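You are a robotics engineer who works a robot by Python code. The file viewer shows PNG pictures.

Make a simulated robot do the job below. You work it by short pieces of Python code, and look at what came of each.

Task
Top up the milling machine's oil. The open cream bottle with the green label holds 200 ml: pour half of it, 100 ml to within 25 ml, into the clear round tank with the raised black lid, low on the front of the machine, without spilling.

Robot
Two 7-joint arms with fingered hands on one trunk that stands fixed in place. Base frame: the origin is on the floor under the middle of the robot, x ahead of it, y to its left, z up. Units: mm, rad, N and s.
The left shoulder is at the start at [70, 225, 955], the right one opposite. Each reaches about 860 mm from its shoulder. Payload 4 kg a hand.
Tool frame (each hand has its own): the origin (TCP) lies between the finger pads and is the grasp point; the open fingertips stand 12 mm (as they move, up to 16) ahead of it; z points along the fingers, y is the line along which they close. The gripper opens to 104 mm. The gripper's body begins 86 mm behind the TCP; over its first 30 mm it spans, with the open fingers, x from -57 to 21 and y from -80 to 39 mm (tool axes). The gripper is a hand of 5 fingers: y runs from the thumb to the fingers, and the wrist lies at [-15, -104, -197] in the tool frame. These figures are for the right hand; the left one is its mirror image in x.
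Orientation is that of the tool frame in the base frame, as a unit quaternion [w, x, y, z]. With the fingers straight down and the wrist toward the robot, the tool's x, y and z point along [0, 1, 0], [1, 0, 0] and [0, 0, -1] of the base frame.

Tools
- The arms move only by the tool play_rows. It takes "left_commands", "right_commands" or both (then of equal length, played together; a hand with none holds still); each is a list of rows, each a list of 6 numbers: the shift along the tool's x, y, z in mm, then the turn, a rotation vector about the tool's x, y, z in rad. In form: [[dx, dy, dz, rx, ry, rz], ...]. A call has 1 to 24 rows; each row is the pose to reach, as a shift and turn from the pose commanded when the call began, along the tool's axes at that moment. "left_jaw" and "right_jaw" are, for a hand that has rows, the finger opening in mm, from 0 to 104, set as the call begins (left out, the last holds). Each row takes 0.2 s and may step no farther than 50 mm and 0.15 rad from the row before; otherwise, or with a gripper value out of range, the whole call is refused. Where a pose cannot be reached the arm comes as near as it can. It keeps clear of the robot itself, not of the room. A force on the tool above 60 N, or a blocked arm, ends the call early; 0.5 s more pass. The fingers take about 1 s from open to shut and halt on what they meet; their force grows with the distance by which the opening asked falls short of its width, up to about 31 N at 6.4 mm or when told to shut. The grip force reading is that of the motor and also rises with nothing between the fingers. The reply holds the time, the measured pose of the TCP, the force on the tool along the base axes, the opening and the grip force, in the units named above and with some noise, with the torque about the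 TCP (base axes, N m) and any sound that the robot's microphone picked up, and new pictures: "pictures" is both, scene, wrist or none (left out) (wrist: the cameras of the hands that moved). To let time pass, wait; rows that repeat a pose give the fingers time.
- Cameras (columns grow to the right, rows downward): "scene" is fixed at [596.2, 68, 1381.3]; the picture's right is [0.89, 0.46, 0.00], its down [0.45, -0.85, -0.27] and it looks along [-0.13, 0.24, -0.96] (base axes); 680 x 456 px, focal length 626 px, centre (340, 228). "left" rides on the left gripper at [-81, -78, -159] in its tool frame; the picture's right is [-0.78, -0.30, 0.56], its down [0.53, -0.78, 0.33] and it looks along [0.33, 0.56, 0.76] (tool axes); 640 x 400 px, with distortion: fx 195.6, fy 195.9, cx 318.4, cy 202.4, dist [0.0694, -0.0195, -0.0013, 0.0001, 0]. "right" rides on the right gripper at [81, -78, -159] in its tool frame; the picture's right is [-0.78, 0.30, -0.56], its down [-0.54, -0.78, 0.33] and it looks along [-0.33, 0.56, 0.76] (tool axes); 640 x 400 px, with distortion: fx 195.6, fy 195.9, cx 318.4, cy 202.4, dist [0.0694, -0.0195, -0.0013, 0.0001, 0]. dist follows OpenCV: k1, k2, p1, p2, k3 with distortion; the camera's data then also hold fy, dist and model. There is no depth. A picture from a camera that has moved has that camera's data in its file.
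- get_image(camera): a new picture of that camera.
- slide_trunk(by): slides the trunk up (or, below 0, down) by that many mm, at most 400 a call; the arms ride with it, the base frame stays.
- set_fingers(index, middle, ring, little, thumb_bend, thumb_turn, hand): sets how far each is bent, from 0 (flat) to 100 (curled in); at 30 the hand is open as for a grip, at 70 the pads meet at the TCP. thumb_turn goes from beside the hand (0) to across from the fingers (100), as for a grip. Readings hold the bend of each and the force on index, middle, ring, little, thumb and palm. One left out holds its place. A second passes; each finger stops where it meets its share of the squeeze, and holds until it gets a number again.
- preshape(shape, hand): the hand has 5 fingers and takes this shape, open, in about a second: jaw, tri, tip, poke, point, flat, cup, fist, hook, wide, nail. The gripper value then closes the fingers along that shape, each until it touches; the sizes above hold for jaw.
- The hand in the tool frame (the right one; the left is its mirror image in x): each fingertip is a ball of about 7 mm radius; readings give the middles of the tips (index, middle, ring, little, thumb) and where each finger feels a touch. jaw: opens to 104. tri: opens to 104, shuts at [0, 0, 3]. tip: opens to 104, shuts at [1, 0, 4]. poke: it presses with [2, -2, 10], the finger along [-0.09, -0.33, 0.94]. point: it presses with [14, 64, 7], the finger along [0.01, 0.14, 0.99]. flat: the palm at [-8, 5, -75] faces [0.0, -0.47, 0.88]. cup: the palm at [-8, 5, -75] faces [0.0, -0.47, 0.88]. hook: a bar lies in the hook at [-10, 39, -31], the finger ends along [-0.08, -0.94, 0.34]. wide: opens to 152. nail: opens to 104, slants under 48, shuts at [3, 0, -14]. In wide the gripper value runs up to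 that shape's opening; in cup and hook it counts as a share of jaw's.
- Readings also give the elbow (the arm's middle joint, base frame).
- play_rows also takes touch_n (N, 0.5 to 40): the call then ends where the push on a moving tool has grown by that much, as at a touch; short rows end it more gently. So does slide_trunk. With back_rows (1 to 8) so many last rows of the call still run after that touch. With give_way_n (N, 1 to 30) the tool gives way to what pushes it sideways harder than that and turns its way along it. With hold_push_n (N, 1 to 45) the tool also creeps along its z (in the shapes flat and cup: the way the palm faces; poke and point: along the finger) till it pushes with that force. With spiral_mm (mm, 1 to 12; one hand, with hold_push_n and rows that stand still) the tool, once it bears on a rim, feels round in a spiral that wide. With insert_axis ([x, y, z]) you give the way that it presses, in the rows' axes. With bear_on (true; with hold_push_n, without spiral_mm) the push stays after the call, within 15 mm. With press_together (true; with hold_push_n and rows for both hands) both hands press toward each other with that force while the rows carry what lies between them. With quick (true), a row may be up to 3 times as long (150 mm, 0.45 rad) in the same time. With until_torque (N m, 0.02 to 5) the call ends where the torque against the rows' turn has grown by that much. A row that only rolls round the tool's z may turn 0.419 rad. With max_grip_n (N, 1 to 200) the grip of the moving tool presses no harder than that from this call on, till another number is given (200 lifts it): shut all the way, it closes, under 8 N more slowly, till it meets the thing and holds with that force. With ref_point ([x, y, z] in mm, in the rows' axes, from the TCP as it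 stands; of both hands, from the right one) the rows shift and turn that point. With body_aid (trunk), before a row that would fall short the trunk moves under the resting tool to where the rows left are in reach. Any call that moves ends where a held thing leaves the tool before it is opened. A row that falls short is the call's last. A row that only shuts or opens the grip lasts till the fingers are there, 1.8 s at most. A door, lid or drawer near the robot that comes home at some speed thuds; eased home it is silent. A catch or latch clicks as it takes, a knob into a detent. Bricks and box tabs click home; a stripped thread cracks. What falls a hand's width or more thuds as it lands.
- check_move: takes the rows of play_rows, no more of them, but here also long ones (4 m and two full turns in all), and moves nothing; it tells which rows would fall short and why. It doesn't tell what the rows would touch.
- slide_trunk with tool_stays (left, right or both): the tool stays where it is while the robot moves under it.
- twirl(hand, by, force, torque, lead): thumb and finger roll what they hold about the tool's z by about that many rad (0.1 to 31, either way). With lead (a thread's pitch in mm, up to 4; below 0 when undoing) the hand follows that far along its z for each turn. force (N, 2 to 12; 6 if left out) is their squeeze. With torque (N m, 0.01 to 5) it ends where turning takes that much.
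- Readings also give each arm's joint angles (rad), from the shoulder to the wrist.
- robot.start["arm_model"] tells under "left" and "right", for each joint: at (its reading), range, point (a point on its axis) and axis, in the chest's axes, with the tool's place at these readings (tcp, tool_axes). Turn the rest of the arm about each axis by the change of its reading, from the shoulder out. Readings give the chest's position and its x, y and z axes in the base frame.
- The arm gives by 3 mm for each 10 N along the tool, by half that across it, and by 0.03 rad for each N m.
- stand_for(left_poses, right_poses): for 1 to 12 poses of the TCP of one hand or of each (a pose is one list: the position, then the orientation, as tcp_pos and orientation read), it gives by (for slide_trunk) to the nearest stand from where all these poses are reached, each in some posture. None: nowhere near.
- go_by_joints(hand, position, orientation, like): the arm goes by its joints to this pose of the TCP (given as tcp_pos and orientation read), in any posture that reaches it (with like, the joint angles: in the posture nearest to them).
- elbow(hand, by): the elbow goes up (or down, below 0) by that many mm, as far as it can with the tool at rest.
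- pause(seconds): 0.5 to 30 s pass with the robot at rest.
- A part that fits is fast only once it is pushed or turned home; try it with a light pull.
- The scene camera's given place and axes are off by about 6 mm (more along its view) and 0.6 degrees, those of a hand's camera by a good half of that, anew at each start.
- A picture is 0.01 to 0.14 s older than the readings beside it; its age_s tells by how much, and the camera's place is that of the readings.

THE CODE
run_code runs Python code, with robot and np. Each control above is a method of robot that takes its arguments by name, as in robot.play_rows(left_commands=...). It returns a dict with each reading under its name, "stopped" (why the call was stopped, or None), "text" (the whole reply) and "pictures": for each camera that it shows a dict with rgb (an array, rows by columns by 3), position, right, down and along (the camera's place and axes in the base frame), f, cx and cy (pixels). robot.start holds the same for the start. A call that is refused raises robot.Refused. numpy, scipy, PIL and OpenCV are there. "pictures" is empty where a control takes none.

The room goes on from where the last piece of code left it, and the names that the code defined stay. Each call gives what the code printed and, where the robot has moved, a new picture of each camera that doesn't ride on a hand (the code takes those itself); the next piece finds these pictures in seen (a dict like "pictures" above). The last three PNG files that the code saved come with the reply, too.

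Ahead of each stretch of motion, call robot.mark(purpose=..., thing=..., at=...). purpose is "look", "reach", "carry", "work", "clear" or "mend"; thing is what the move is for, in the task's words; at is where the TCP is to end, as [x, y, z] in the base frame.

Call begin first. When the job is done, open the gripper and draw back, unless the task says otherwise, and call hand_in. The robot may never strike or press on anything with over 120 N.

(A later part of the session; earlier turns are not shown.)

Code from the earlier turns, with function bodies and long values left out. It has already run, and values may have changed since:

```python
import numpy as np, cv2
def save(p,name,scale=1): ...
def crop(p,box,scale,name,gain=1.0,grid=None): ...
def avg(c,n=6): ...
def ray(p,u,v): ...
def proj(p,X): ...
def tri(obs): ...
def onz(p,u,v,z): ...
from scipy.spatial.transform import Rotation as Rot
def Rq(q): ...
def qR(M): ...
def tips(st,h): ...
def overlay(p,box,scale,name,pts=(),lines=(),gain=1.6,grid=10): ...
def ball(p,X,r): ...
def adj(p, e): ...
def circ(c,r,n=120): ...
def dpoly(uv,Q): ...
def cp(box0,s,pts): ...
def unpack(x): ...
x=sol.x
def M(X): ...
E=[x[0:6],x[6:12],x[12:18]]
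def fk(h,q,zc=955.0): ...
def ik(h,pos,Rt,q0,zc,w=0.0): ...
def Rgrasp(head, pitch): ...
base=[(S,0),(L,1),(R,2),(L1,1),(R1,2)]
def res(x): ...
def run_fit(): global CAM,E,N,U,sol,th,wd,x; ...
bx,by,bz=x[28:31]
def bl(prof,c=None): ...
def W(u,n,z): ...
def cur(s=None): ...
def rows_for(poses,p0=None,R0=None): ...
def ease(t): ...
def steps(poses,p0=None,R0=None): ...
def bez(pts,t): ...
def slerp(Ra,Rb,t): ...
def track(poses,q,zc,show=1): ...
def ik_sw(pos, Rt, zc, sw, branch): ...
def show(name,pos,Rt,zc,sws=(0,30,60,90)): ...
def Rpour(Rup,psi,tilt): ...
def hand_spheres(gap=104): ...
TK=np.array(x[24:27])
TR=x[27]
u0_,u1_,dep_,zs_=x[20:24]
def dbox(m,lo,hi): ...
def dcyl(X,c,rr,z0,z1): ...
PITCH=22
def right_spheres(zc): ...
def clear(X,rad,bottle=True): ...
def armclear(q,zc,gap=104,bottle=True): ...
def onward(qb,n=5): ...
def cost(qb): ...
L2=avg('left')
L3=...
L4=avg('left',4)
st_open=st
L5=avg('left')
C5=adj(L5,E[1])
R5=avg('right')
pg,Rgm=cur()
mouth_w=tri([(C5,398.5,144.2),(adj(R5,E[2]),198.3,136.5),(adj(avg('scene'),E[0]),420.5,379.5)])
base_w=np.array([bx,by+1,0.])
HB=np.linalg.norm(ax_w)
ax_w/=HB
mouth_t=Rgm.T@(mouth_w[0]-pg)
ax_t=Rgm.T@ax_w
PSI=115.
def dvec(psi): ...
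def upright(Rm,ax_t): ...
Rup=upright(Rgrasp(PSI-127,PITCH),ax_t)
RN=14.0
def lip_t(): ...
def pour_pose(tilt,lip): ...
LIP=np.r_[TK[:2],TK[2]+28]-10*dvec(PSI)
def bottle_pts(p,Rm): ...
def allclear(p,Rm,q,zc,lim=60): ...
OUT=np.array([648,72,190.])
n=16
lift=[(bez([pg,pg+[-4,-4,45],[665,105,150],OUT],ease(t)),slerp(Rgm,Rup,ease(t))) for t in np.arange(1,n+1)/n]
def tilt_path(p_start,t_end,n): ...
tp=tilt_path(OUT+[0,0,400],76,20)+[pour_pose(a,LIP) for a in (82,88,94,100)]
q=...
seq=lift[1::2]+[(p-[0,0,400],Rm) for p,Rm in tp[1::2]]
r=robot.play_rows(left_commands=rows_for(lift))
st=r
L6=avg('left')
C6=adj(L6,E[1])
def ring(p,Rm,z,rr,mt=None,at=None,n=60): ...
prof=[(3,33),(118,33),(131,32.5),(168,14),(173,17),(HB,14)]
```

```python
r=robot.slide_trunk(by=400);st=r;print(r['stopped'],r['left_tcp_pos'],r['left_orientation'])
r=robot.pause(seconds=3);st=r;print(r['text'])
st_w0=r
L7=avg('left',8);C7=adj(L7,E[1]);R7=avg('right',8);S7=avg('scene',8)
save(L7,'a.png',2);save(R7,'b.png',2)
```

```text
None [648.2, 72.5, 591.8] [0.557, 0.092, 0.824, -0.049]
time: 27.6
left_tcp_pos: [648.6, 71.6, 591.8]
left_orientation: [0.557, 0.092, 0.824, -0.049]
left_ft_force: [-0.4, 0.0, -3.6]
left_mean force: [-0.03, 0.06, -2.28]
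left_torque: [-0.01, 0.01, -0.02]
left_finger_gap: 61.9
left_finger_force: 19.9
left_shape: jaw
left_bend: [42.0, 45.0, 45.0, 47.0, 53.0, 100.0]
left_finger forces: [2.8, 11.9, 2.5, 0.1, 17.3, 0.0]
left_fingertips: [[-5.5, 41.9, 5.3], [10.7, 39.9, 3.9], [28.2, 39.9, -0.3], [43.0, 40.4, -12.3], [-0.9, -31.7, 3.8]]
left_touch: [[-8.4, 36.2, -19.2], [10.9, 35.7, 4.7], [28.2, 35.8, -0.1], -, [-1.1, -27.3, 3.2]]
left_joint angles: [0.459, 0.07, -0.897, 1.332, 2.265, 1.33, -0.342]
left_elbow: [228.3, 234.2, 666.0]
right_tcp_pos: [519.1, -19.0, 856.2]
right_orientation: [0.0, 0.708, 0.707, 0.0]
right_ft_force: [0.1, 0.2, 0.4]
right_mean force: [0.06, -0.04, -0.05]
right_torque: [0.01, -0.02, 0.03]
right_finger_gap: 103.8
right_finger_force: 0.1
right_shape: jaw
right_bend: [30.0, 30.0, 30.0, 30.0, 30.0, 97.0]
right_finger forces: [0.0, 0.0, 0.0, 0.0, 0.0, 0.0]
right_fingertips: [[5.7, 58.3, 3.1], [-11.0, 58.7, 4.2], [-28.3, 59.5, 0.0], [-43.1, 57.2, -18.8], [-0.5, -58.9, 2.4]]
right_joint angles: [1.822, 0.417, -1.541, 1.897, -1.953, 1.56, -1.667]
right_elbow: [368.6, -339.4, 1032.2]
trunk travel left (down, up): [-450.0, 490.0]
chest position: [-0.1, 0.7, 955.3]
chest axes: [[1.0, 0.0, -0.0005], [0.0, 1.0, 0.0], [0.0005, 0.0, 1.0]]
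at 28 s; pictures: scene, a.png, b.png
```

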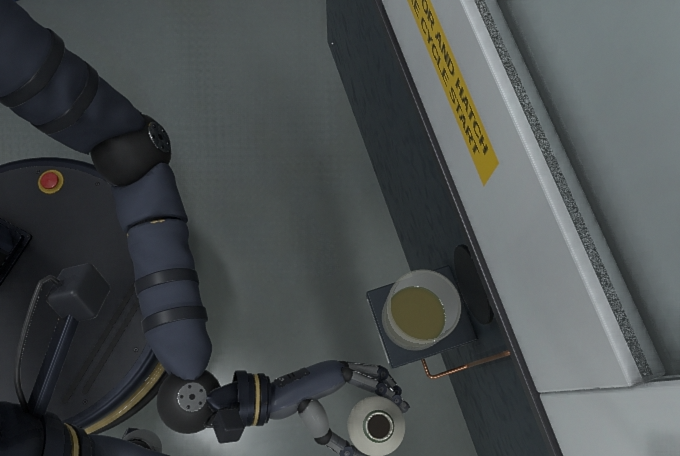

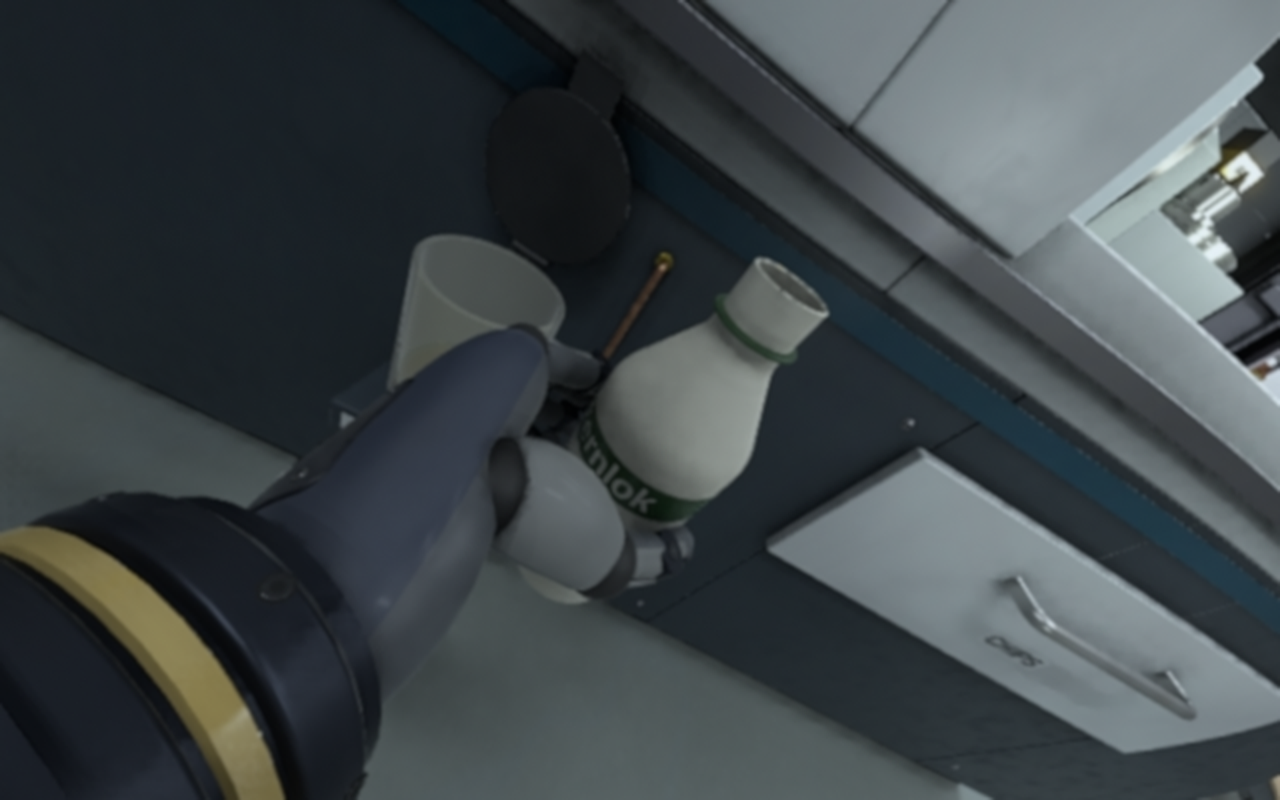

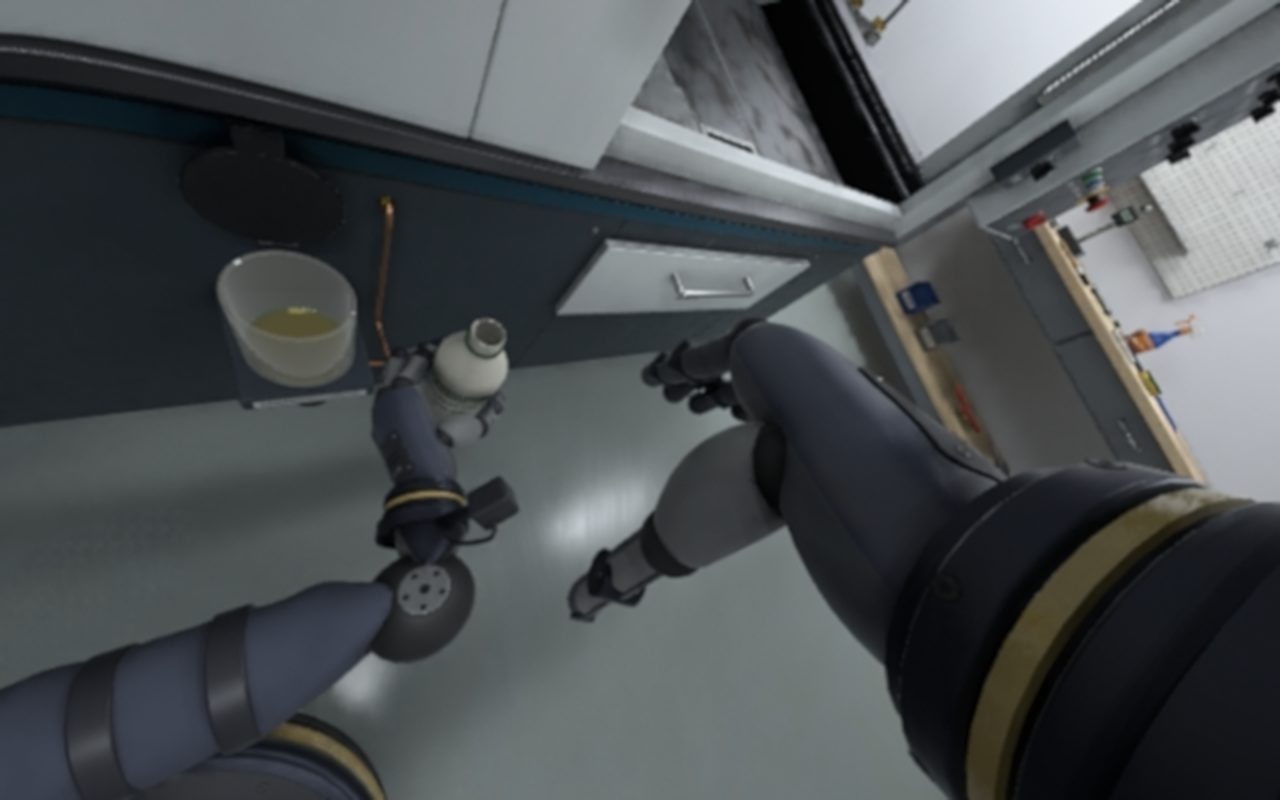

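```python
CS=adj(S7,E[0]);CR7=adj(R7,E[2])
lines=[circ(TK,TR),circ((TK[0],TK[1],zs_),TR),circ((TK[0],TK[1],495),44)]
overlay(C7,(160,30,340,220),5,'a.png',lines=lines,gain=2.0,grid=10)
overlay(CS,(370,255,475,360),9,'b.png',lines=lines,gain=1.6,grid=10)
overlay(CR7,(100,115,190,205),10,'c.png',lines=lines,gain=1.6,grid=10)
```

```text
at 28 s; pictures: a.png, b.png, c.png
```

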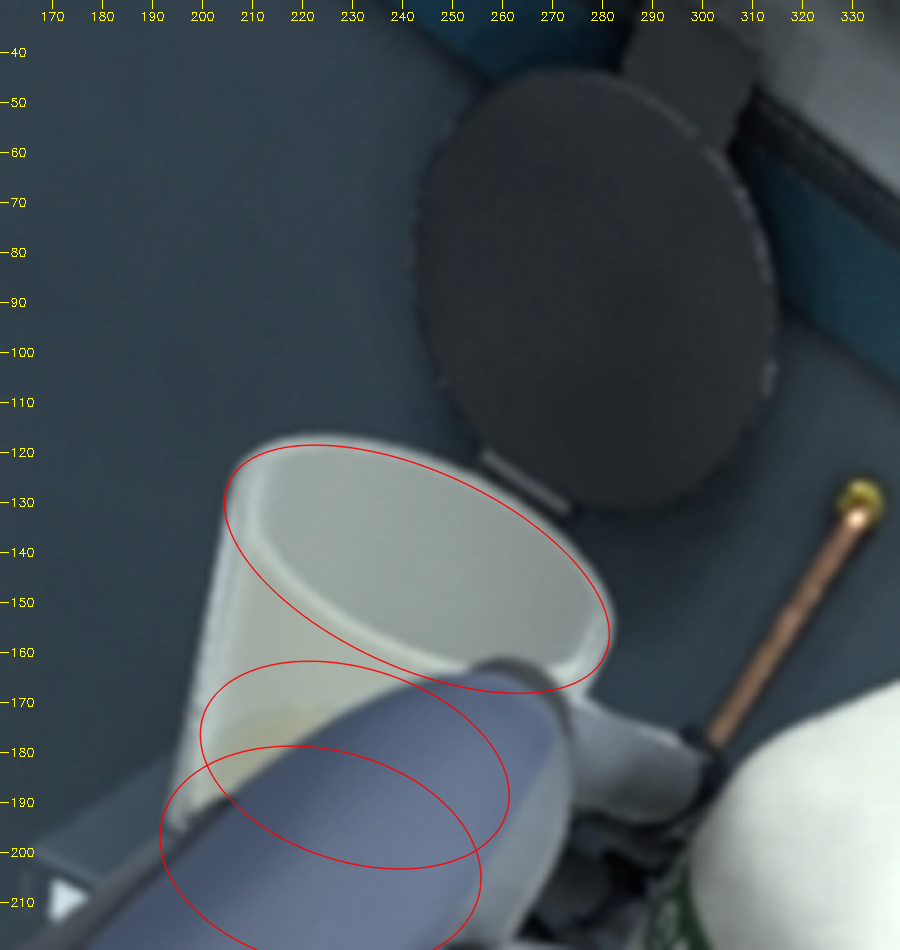

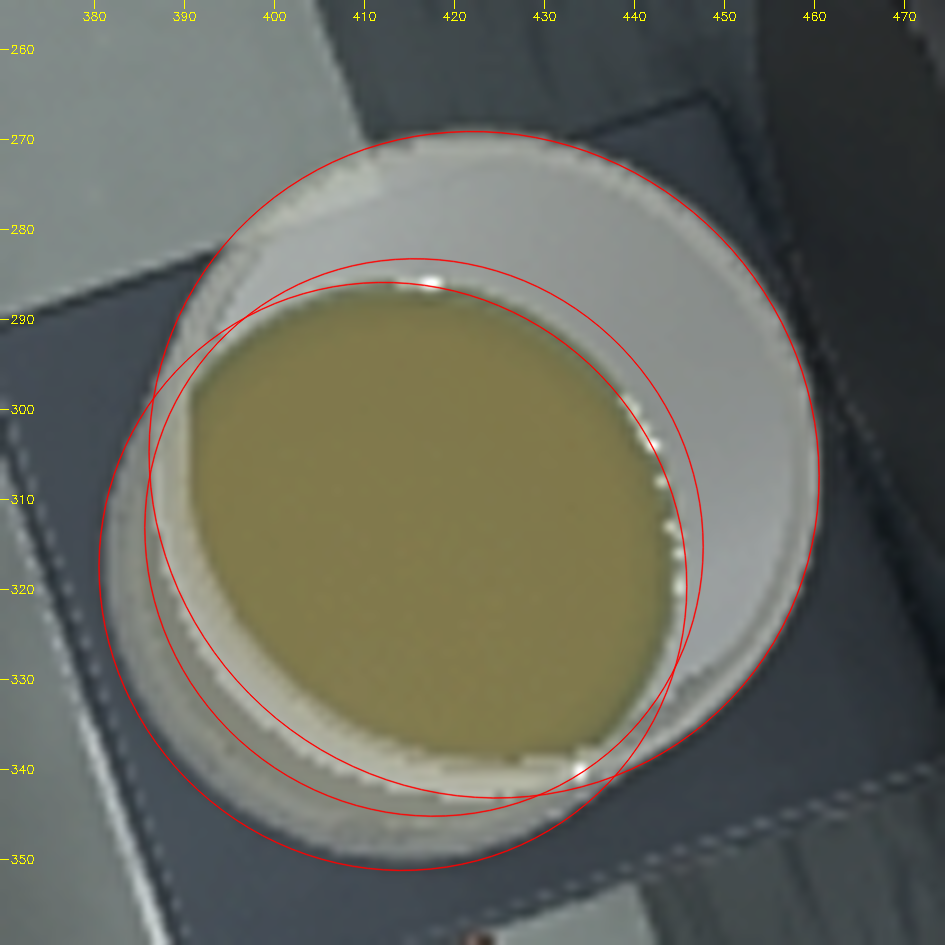

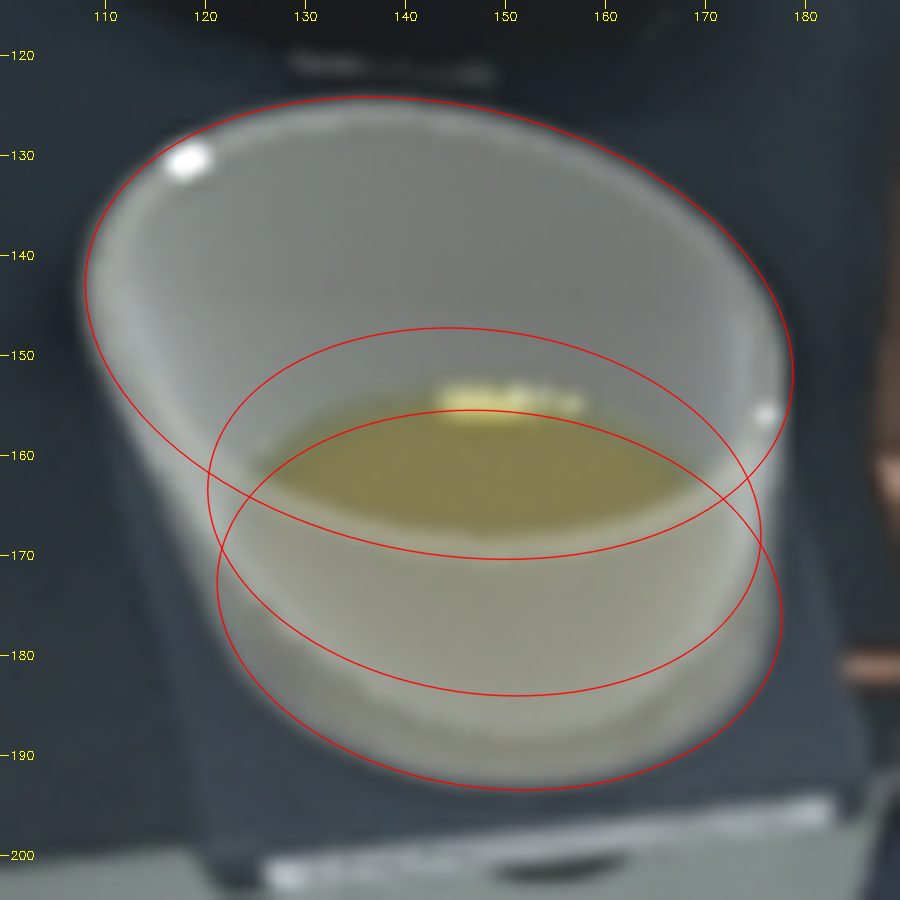

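```python
base+= [(L2,1),(L3,1),(L4,1),(L7,1)]
rim7=cp((160,30),5,[(325,434),(450,459),(550,519),(612,608),(243,463),(224,505),(600,672)])
def ex(pt,r,cams,y,W):
    b=y[10:13]
    pt(5,b,369.5,176,0.5);pt(6,b,441.8,181.7,0.5);pt(7,b,404,149.3,0.5)
    r.extend(dpoly(rim7,proj(cams[8],circ(y[6:9],y[9])))/0.6)
    pt(8,y[15+6:15+9],331,133,1.0);pt(8,y[15+3:15+6],424.5,64.5,1.0);pt(8,y[15+18:15+21],320,301.5,0.8);pt(5,y[15+18:15+21],386.7,186.3,0.8)
extra=[ex];x0=x.copy();run_fit()
TK=np.array(x[24:27]);TR=x[27];u0_,u1_,dep_,zs_=x[20:24]
from scipy.ndimage import map_coordinates,gaussian_filter
def yellow(p):
    a=p['rgb'].astype(float);return ((a[...,0]+a[...,1])/2-a[...,2])/((a.sum(2))/3+5)
def oil_edge(p,angs,ri,zlo=455,zhi=530):
    # along the inner wall at each angle: height where the colour turns from oil to wall
    Y=yellow(p);zz=np.arange(zlo-25,zhi,0.25);out=[]
    for a in np.radians(angs):
        X=np.c_[np.full(len(zz),TK[0]+ri*np.cos(a)),np.full(len(zz),TK[1]+ri*np.sin(a)),zz]
        uv=proj(p,X);v=map_coordinates(Y,[uv[:,1],uv[:,0]],order=1)
        hi=np.median(v[:40]);lo=np.median(v[-40:]);k=np.where(v>(hi+lo)/2)[0]
        out.append(zz[k[-1]] if len(k) and hi-lo>0.15 else np.nan)
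    return np.array(out)
CS=adj(S7,E[0]);CR7=adj(R7,E[2]);C7=adj(L7,E[1])
aS=np.arange(20,140,10);aR=np.arange(10,80,8)
for ri in (43,44,45):
    print(ri,oil_edge(CS,aS,ri).round(1),oil_edge(CR7,aR,ri).round(1))
```

```text
cost 36.68376113680296 191
[0.26 0.28 0.34] [ 3.85 -6.98 -1.99]
[-0.37 -0.22 -0.23] [-0.71  0.2   5.22]
[-0.14 -0.02 -0.04] [0.56 2.07 0.9 ]
th -0.784 0.003
wd 699.313 1.531
u0 223.117 2.054
u1 339.097 2.091
dep 133.45 1.345
zs 450.185 1.549
tx 637.379 0.823
ty 239.947 0.714
tz 570.722 1.183
trad 48.807 0.271
bx 709.912 1.065
by 185.089 0.677
bz 189.23 0.941
nw -4.787 1.832
zb 96.306 2.994
sign [626.83 316.18 829.29] [220.32  32.72 829.29]
seam [767.05 178.7  744.41] [416.69  30.98 744.41]
ptop [750.01 225.71 620.17] [371.42   9.74 620.17]
pel [703.6  180.35 393.15] [370.61  74.64 393.15]
pb2 [744.43 220.38 398.1 ] [371.24  17.45 398.1 ]
drw [948.44  21.47 411.06] [656.15  14.14 411.06]
screw [940.44  49.57 153.08] [630.63  -0.1  153.08]
tank [281.64  79.23 570.72] bottle [371.73  66.82 189.23]
[ 0.4  0.5  0.6  0.6 -1.2 -0.3 -1.  -0.6 -0.7 -0.2  0.1  1.5 -0.4 -0.1 -0.1  0.2  0.6  0.3 -0.5  0.5 -1.2  0.3 -0.1 -0.4  0.1 -0.8  0.8 -0.5  0.5
 -0.3 -0.   0.4  0.4  0.3 -0.7 -0.  -0.7  0.2 -0.4  0.3  0.2  0.4  0.8  0.2 -1.6 -1.2  0.3  1.8  1.1 -0.4 -0.8 -0.7 -0.6 -0.9 -1.1  0.1  0.1  0.5
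  0.5  0.4 -0.8 -0.5 -0.3  0.2 -0.3 -0.4 -0.2 -0.3 -0.2 -0.  -0.1 -1.4 -1.1 -0.3  0.8  0.2 -0.  -0.1 -0.2  0.3 -1.  -0.  -0.5 -0.4  0.1  0.6 -0.3
 -0.3  0.7  0.1  0.2 -0.2  0.1 -0.3 -0.3  0.3 -0.6  0.5 -0.  -0.3 -1.   1.   0.7  0.8  0.6  2.3  0.   1.6  0.1 -0.3  0.3 -0.1 -0.4  0.4 -0.2 -0.9
  0.6 -0.4  0.1  0.8  0.7  0.1 -0.3  0.2 -0.6 -0.9  0.1  0.1  0.2 -0.3  0.1  0.5  0.1 -0.   0.5 -0.9 -0.5 -0.9 -0.6  0.2  0.4  0.5  0.9 -0.2  0.4
  0.1  0.3 -0.   0.3  0.2 -0.5  0.1 -0.6 -0.4  0.2  0.3  0.4 -0.1  0.5 -0.6 -0.4  0.6 -0.1  0.2 -0.2  0.2 -0.1  0.3 -0.2 -0.4  0.2  0.5 -0.8 -0.7
  0.9  0.2  0.8  2.4  2.  -0.1 -1.2  1.5  1.9  0.2 -0.4 -0.1  0.2 -0.2 -1.3  0.2  0.5]
43 [473.  473.  473.2 472.2 472.5 475.  475.  474.8 474.2 470.2 473.2 473.5] [466.2 468.  470.  470.  471.5 470.8 468.  468.5 468.2]
44 [467.  468.5 469.  468.  468.2 470.8 470.8 470.5 469.8 465.5 468.  467.2] [464.  466.  468.2 468.2 469.8 469.  466.2 466.5 466.2]
45 [461.8 462.  464.5 464.  463.8 466.5 466.5 466.2 465.2 460.8 462.8 461.5] [462.  464.  466.8 466.5 468.  467.  464.2 464.8 464.2]
at 28 s; pictures: none, as the robot has not moved
```

```python
def vol_left(tilt,Ri=31.5,rn=11.5,head=0):
    zz=np.arange(3,HB,0.5)+0.25;rr=np.interp(zz,[0,128,134,168,HB],[Ri,Ri,Ri-1.5,rn,rn]);t=np.radians(tilt)
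    # height = z cos t - s sin t ; lip at z=HB, s=rn
    lvl=HB*np.cos(t)-rn*np.sin(t)+head
    d=np.clip((zz*np.cos(t)-lvl)/np.sin(t)/rr,-1,1)
    return float((rr**2*(np.arccos(d)-d*np.sqrt(1-d*d))).sum()*0.5/1000)
for Ri,rn in [(31.5,11.5),(30.5,11.5),(32,12.5)]:
    print(Ri,rn,[(a,round(vol_left(a,Ri,rn))) for a in (76,78,80,82,84,86,88,90,91,92,93,94)])
# bottle in the hand, from three views
p0,R0=cur()
mw=tri([(C7,397,145),(CR7,243.7,166.5),(CS,379,426.5)]);print(mw,R0.T@(mw[0]-p0),mouth_t)
crop(CS,(340,390,420,456),12,'a.png',1.3,5)
overlay(C7,(340,115,430,200),10,'b.png',lines=[ring(*cur(),z,rr) for z,rr in prof],gain=1.4,grid=5)
overlay(CR7,(200,150,270,230),10,'c.png',lines=[ring(*cur(),z,rr) for z,rr in prof],gain=1.4,grid=5)
```

```text
31.5 11.5 [(76, 364), (78, 336), (80, 302), (82, 267), (84, 230), (86, 193), (88, 156), (90, 120), (91, 103), (92, 87), (93, 72), (94, 57)]
30.5 11.5 [(76, 344), (78, 318), (80, 286), (82, 251), (84, 216), (86, 180), (88, 144), (90, 110), (91, 94), (92, 78), (93, 63), (94, 50)]
32 12.5 [(76, 367), (78, 337), (80, 303), (82, 266), (84, 228), (86, 190), (88, 153), (90, 117), (91, 100), (92, 84), (93, 69), (94, 54)]
(array([643.1,  78.1, 695.5]), [0.9, 1.7, 0.9]) [-93.49   7.48 -45.05] [-96.17   5.74 -48.06]
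at 28 s; pictures: a.png, b.png, c.png
```

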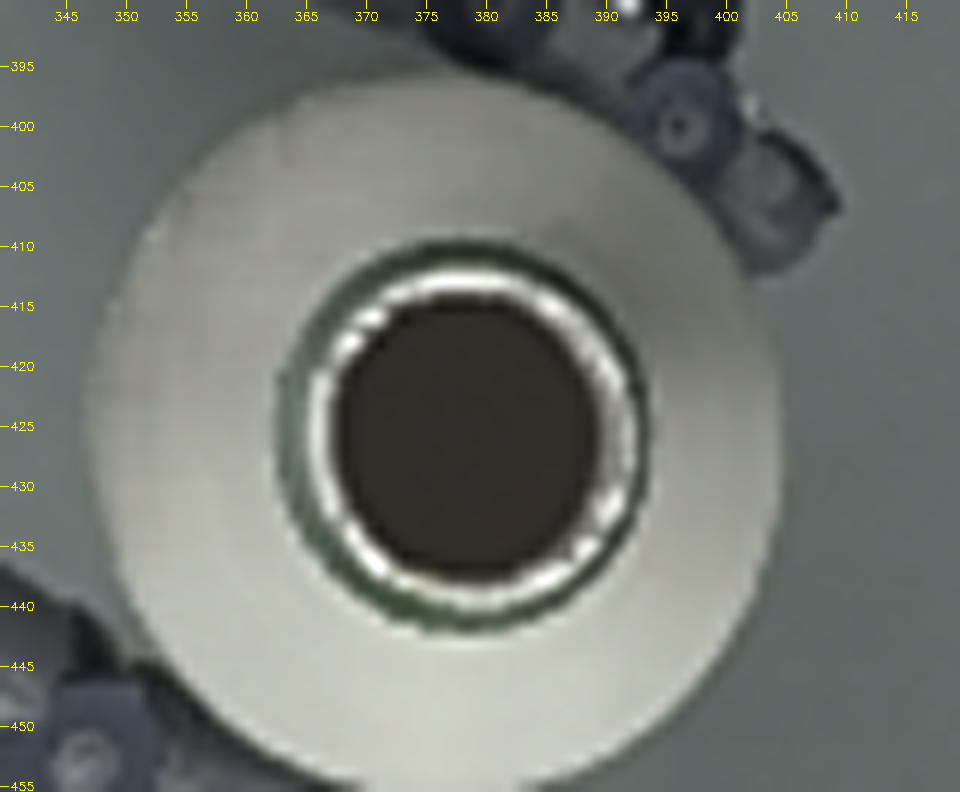

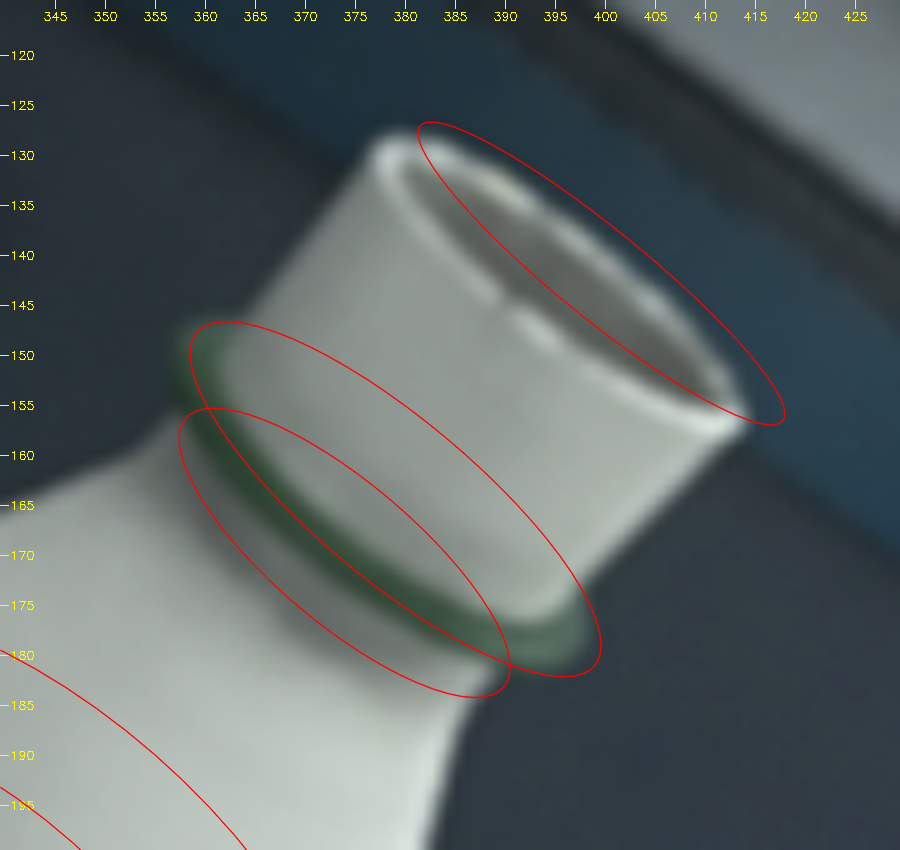

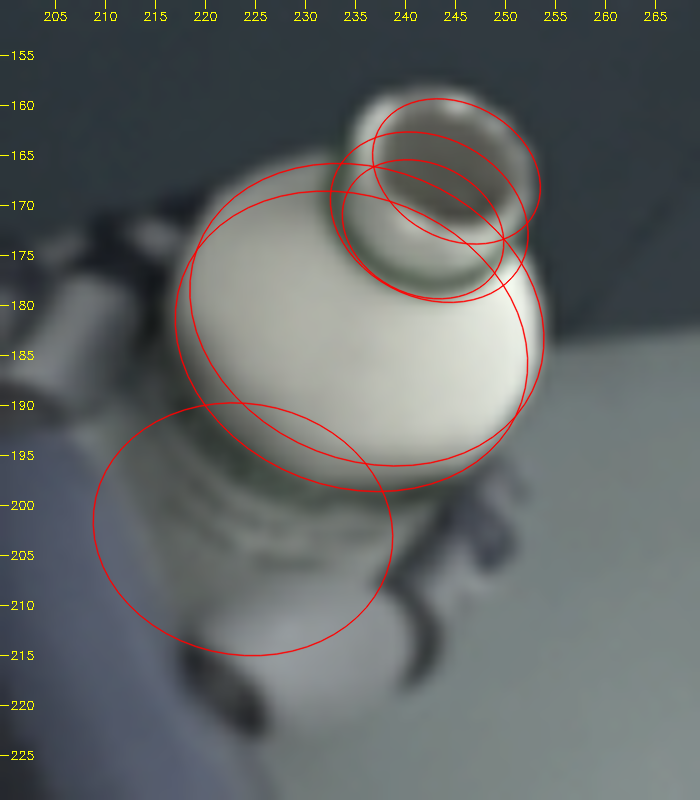

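```python
mw=tri([(C7,395.5,143),(CR7,243.4,166),(CS,378.4,425.8)]);print(mw)
HB=189.5
old_c=mouth_t-ax_t*107
mouth_t=R0.T@(mw[0]-p0)
sh=onz(CS,375.7,425.8,mw[0][2]-59);print('shoulder ctr',sh,'grip ctr (old)',p0+R0@old_c,old_c)
# grip centre from the upright reference (open hand), moved to the middle of the contacts
po,Ro=cur(st_open);c_t=Ro.T@(np.array([x[28],x[29],po[2]])-po);print('open ref',c_t)
c_t=np.array([c_t[0],4.0,c_t[2]])
ax_t=(mouth_t-c_t)/np.linalg.norm(mouth_t-c_t);print(mouth_t,ax_t,R0@ax_t,(mw[0]-sh)/59)
prof=[(3,33),(118,33),(131,32.5),(168,14),(172,17),(HB,14.3)]
overlay(C7,(250,110,440,320),4,'b.png',lines=[ring(*cur(),z,rr) for z,rr in prof],gain=1.4,grid=10)
overlay(CS,(340,390,420,456),10,'a.png',lines=[ring(*cur(),z,rr) for z,rr in prof],gain=1.3,grid=5)
Rup=upright(Rgrasp(PSI-127,PITCH),ax_t)
LIPXY=TK[:2]-11*dvec(PSI)[:2]
def lip_h(a): return np.interp(a,[70,76,82,86,90,94],[51,42,35,31,28,26])
def pp(a): return pour_pose(a,np.r_[LIPXY,TK[2]+lip_h(a)])
def tilt_pose(a,p_start,R_start,aj=70):
    if a>=aj: return pp(a)
    pe,_=pp(aj);s=a/aj
    p=p_start+(pe-p_start)*np.array([1,1,0])*ease(s)**1.0;p[2]=p_start[2]+(pe[2]-p_start[2])*ease(min(1,s*1.3))
    return p,Rpour(slerp(R_start,Rup,min(1,s*2)),PSI,a)
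q=np.array(st['left_joint angles'])
for a in [10,20,30,40,45,50,55,60,65,70,76,82,86,90,94]:
    p,Rm=tilt_pose(a,p0,R0);q,*o=allclear(p,Rm,q,955.5,45);lp=p+Rm@lip_t()
    print(a,p.round(),'lip',(lp-TK).round(),o[1:])
```

```text
(array([642.5,  78.9, 696.2]), [0.4, 1.2, 1.0])
shoulder ctr [644.2  76.9 637.2] grip ctr (old) [640.9   76.18 592.08] [ 2.98  2.9  -7.95]
open ref [ 1.87  1.85 -4.61]
[-93.84   8.15 -46.01] [-0.92  0.04 -0.4 ] [-0.02  0.02  1.  ] [-0.03  0.03  1.  ]
10 [651.  75. 593.] lip [  -6. -129.  121.] [{}, {}]
20 [656.  84. 596.] lip [  -6. -106.  116.] [{}, {}]
30 [664.  97. 599.] lip [ -4. -80. 109.] [{'tank': 35.4}, {}]
40 [672. 110. 603.] lip [ -1. -55.  99.] [{'tank': 20.7}, {}]
45 [676. 117. 604.] lip [  0. -44.  93.] [{'tank': 14.4}, {'tank': 42.4}]
50 [680. 123. 605.] lip [  2. -34.  86.] [{'tank': 9.4}, {'tank': 37.3}]
55 [683. 128. 605.] lip [  3. -25.  78.] [{'tank': 6.4}, {'tank': 31.3}]
60 [686. 132. 605.] lip [  4. -18.  69.] [{'tank': 6.0}, {'tank': 25.7}]
65 [687. 134. 605.] lip [  5. -13.  60.] [{'tank': 6.3}, {'tank': 20.7, 'lid': 41.0}]
70 [688. 135. 605.] lip [  5. -10.  51.] [{'tank': 8.2}, {'tank': 17.0, 'lid': 39.0}]
76 [688. 134. 607.] lip [  5. -10.  42.] [{'tank': 13.3}, {'tank': 17.2, 'lid': 38.5}]
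82 [688. 134. 611.] lip [  5. -10.  35.] [{'tank': 18.1}, {'tank': 16.5, 'lid': 38.0}]
86 [688. 135. 615.] lip [  5. -10.  31.] [{'tank': 21.1}, {'tank': 16.8, 'lid': 37.7}]
90 [688. 136. 619.] lip [  5. -10.  28.] [{'tank': 23.9}, {'tank': 17.9, 'lid': 37.4}]
94 [687. 137. 624.] lip [  5. -10.  26.] [{'tank': 26.4}, {'tank': 19.6, 'lid': 37.0}]
at 28 s; pictures: b.png, a.png
```

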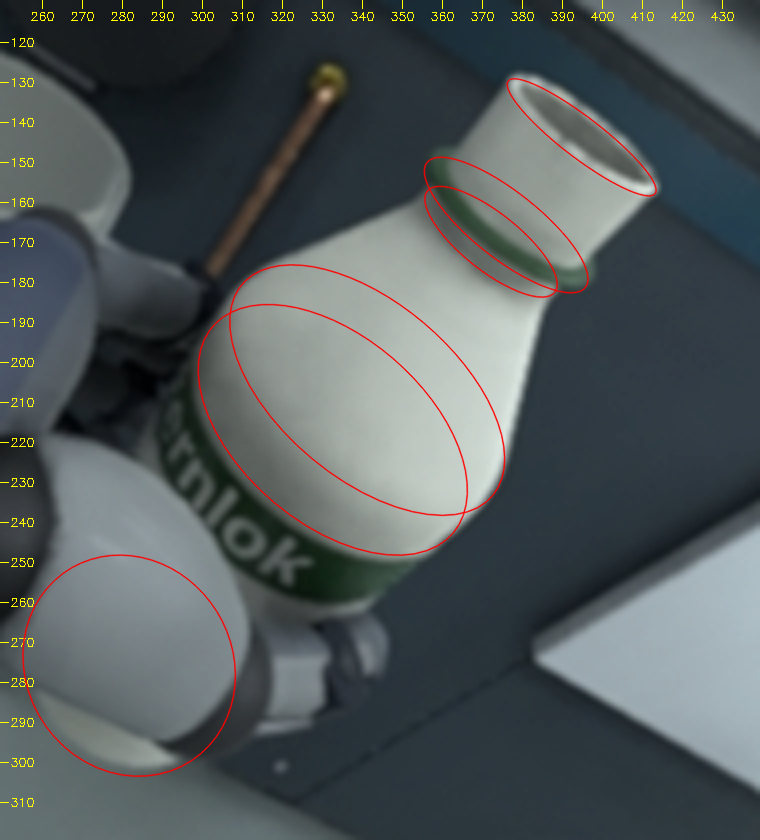

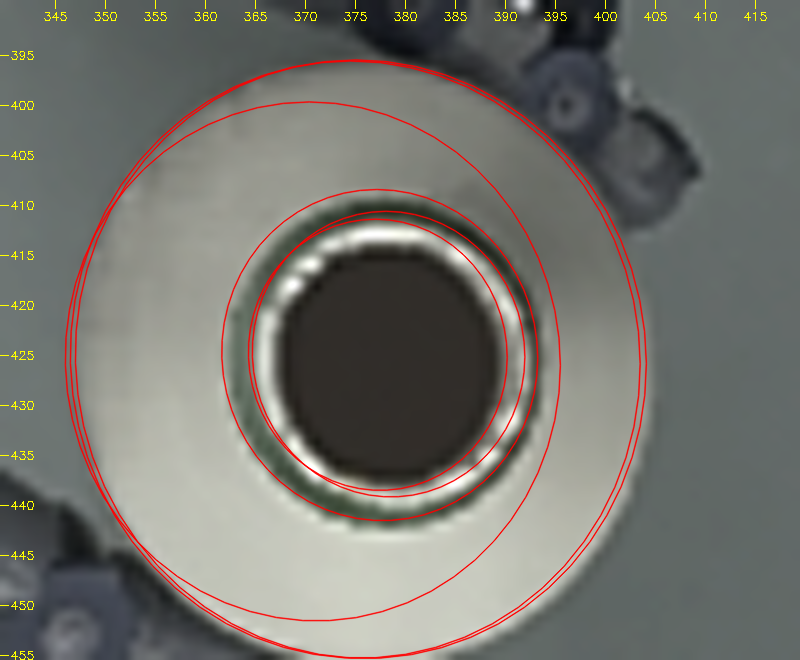

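```python
s=hand_spheres(66)
overlay(CS,(190,340,430,456),5,'a.png',lines=[ball(CS,p0+R0@k[:3],k[3]) for k in s],gain=1.6,grid=10)
from scipy.interpolate import PchipInterpolator as PC
lip0=p0+R0@lip_t();print(lip0-TK,(lip0-TK)@dvec(PSI))
def lip_h(a): return PC([60,70,76,82,86,90,94,100],[78,59,48,38,32,28,26,26])(a)
def lip_d(a): return PC([60,70,76,82,86,100],[33,20,14,11,11,11])(a)
def pp(a): return pour_pose(a,np.r_[TK[:2]-lip_d(a)*dvec(PSI)[:2],TK[2]+lip_h(a)])
kn=[0,20,40,60,70,76,82,86,90,94]
P60=pp(60)[0]
KP=np.array([p0,p0+(P60-p0)*[0.2,0.2,0.25],p0+(P60-p0)*[0.6,0.6,0.8]]+[pp(a)[0] for a in kn[3:]])
PT=PC(kn,KP);p_up,R_up0=p0.copy(),R0.copy()
def tilt_pose(a):
    if a>=60: return pp(a)
    return PT(a),Rpour(slerp(R_up0,Rup,min(1,a/35)),PSI,a)
q=np.array(st['left_joint angles'])
for a in [10,20,30,40,45,50,55,60,65,70,76,82,86,90,94]:
    p,Rm=tilt_pose(a);q,*o=allclear(p,Rm,q,955.5,45);lp=p+Rm@lip_t()
    k=(dcyl(p+s[:,:3]@Rm.T,TK,TR,zs_,TK[2])-s[:,3]).argmin()
    print(a,p.round(),'lip',(lp-TK).round(),o[1:],s[k])
n=18
tp=[tilt_pose(78*ease(t)) for t in np.arange(1,n+1)/n];print(steps(tp))
print(robot.check_move(left_commands=rows_for(tp+[pp(86),pp(95)]))['text'])
```

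```text
[  -0.81 -148.37  125.07] -134.12796145403752
10 [652.  75. 594.] lip [  -4. -129.  122.] [{}, {}] [ 43.  45. -41.  10.]
20 [658.  81. 597.] lip [  -5. -109.  117.] [{}, {}] [ 11.  42. -52.  11.]
30 [667.  90. 604.] lip [ -2. -87. 113.] [{'tank': 42.9}, {}] [ -6.  42. -52.  11.]
40 [677. 100. 609.] lip [  3. -65. 106.] [{'tank': 32.6}, {}] [ -6.  42. -52.  11.]
45 [682. 105. 611.] lip [  6. -55. 100.] [{'tank': 28.1}, {}] [ -6.  42. -52.  11.]
50 [688. 110. 612.] lip [ 10. -46.  94.] [{'tank': 24.8}, {}] [ -6.  42. -52.  11.]
55 [693. 115. 613.] lip [ 13. -37.  86.] [{'tank': 21.4}, {}] [ -6.  25. -85.  15.]
60 [695. 119. 614.] lip [ 14. -30.  78.] [{'tank': 17.5}, {'tank': 41.3}] [ -6.  25. -85.  15.]
65 [693. 123. 613.] lip [ 11. -24.  68.] [{'tank': 15.8}, {'tank': 34.7, 'lid': 44.4}] [ -6.  25. -85.  15.]
70 [692. 127. 613.] lip [  8. -18.  59.] [{'tank': 15.5}, {'tank': 28.9, 'lid': 42.0}] [ -6.  25. -85.  15.]
76 [690. 131. 613.] lip [  6. -13.  48.] [{'tank': 15.8}, {'tank': 23.2, 'lid': 39.5}] [ -6.  25. -85.  15.]
82 [688. 134. 614.] lip [  5. -10.  38.] [{'tank': 18.1}, {'tank': 19.1, 'lid': 38.0}] [ -6.  25. -85.  15.]
86 [688. 135. 616.] lip [  5. -10.  32.] [{'tank': 21.1}, {'tank': 17.6, 'lid': 37.7}] [ -6.  25. -85.  15.]
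90 [688. 136. 619.] lip [  5. -10.  28.] [{'tank': 23.9}, {'tank': 17.9, 'lid': 37.4}] [ -6.  25. -85.  15.]
94 [687. 137. 624.] lip [  5. -10.  26.] [{'tank': 26.4}, {'tank': 19.6, 'lid': 37.0}] [ -6.  25. -85.  15.]
(np.float64(10.13005122349466), 0.11297954376078528)
every row is in reach
left fingertips at the last pose, as now bent (base frame): [[713.0, 154.0, 598.0], [713.0, 137.0, 595.0], [712.0, 120.0, 589.0], [704.0, 106.0, 580.0], [670.0, 132.0, 654.0]]
at 28 s; pictures: scene, a.png
```

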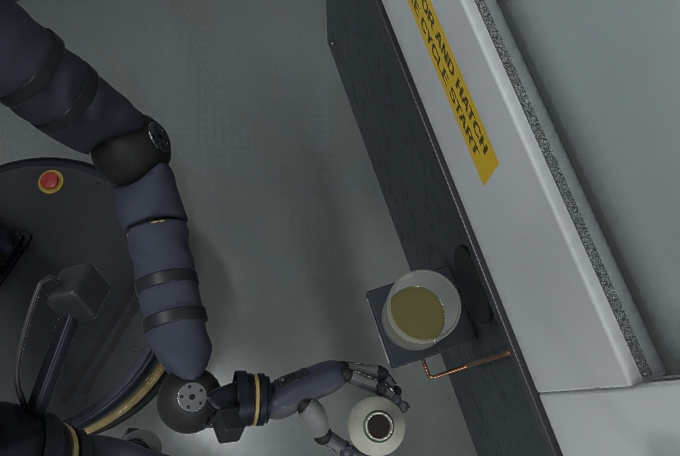

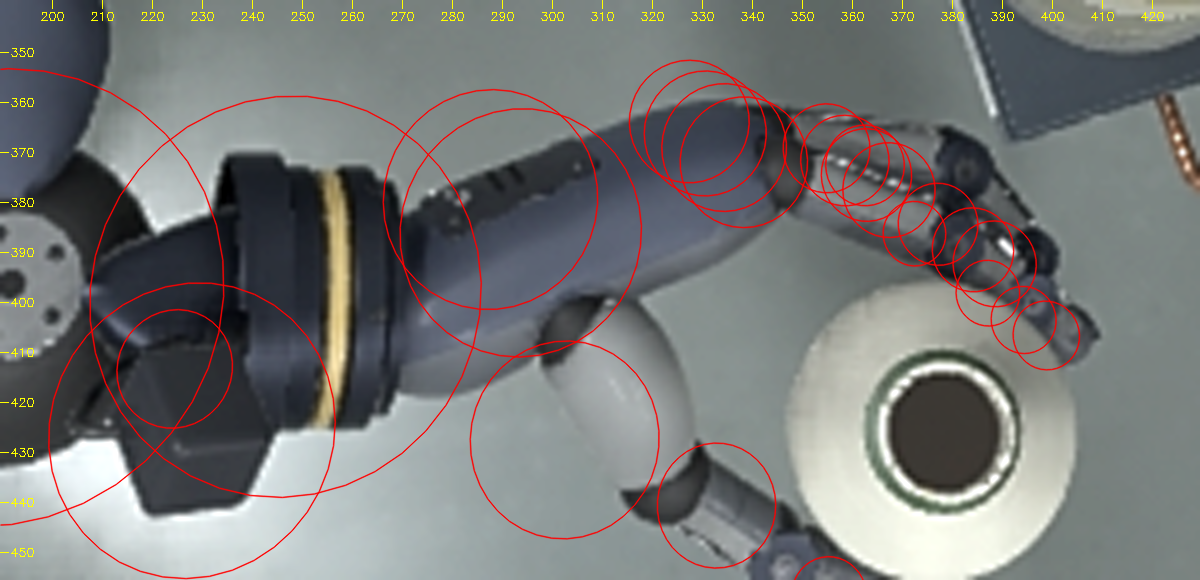

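```python
robot.mark(purpose="work",thing="pour 100 ml from the cream bottle into the clear round tank",at=[688,136,620])
r=robot.play_rows(left_commands=rows_for(tp));st=r;print(r['text'])
def look(n=4):
    global CL,CR,CS
    CL=adj(avg('left',n),E[1]);CR=adj(avg('right',n),E[2]);CS=adj(avg('scene',n),E[0])
look()
save(CL,'a.png',2)
overlay(CR,(90,100,250,230),6,'b.png',lines=[ring(*cur(),z,rr) for z,rr in prof[-1:]],gain=1.6,grid=10)
overlay(CS,(350,250,500,456),5,'c.png',lines=[ring(*cur(),z,rr) for z,rr in prof],gain=1.4,grid=10)
print(oil_edge(CS,aS,44).round(1),oil_edge(CR,aR,44).round(1))
```

```text
time: 31.5
left_tcp_pos: [688.1, 132.5, 613.9]
left_orientation: [0.703, -0.226, 0.478, -0.476]
left_ft_force: [-0.4, 1.1, -1.9]
left_torque: [0.05, 0.0, 0.0]
left_finger_gap: 61.3
left_finger_force: 20.4
left_shape: jaw
left_bend: [42.0, 44.0, 45.0, 47.0, 52.0, 100.0]
left_finger forces: [2.1, 12.6, 3.0, 0.0, 15.9, 0.0]
left_fingertips: [[-5.5, 41.9, 5.3], [10.7, 39.9, 3.9], [28.2, 39.9, -0.3], [43.0, 40.4, -12.3], [0.2, -32.2, 3.8]]
left_touch: [[-8.6, 36.7, -17.7], [11.8, 36.1, 4.3], [27.9, 35.4, 0.0], -, [0.3, -27.1, 3.1]]
left_joint angles: [0.374, 0.136, -0.665, 1.227, 1.944, 0.716, 1.14]
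left_elbow: [206.0, 256.3, 655.5]
right_tcp_pos: [519.1, -19.0, 856.2]
right_orientation: [0.0, 0.708, 0.707, 0.0]
right_ft_force: [0.8, -0.2, 0.3]
right_torque: [0.0, 0.02, -0.01]
right_finger_gap: 103.8
right_finger_force: 0.0
right_shape: jaw
right_bend: [30.0, 30.0, 30.0, 30.0, 30.0, 97.0]
right_finger forces: [0.0, 0.1, 0.0, 0.1, 0.0, 0.1]
right_fingertips: [[5.7, 58.3, 3.1], [-11.0, 58.7, 4.2], [-28.3, 59.5, 0.0], [-43.1, 57.2, -18.8], [-0.5, -58.9, 2.4]]
right_joint angles: [1.824, 0.417, -1.541, 1.895, -1.951, 1.562, -1.667]
right_elbow: [368.5, -341.9, 1033.7]
left joints allow a turn about the tool's z of: [0.873, -2.269]
trunk travel left (down, up): [-450.0, 490.0]
chest position: [0.4, 0.7, 954.8]
chest axes: [[1.0, 0.0, -0.0005], [0.0, 1.0, 0.0], [0.0005, 0.0, 1.0]]
[  nan   nan   nan 467.5 468.  471.2 471.2 471.  469.8 470.  468.8 467.5] [463.8 466.8 467.8 468.2 471.2 469.2 466.2 465.8 465.8]
at 31 s; pictures: scene, a.png, b.png, c.png
```

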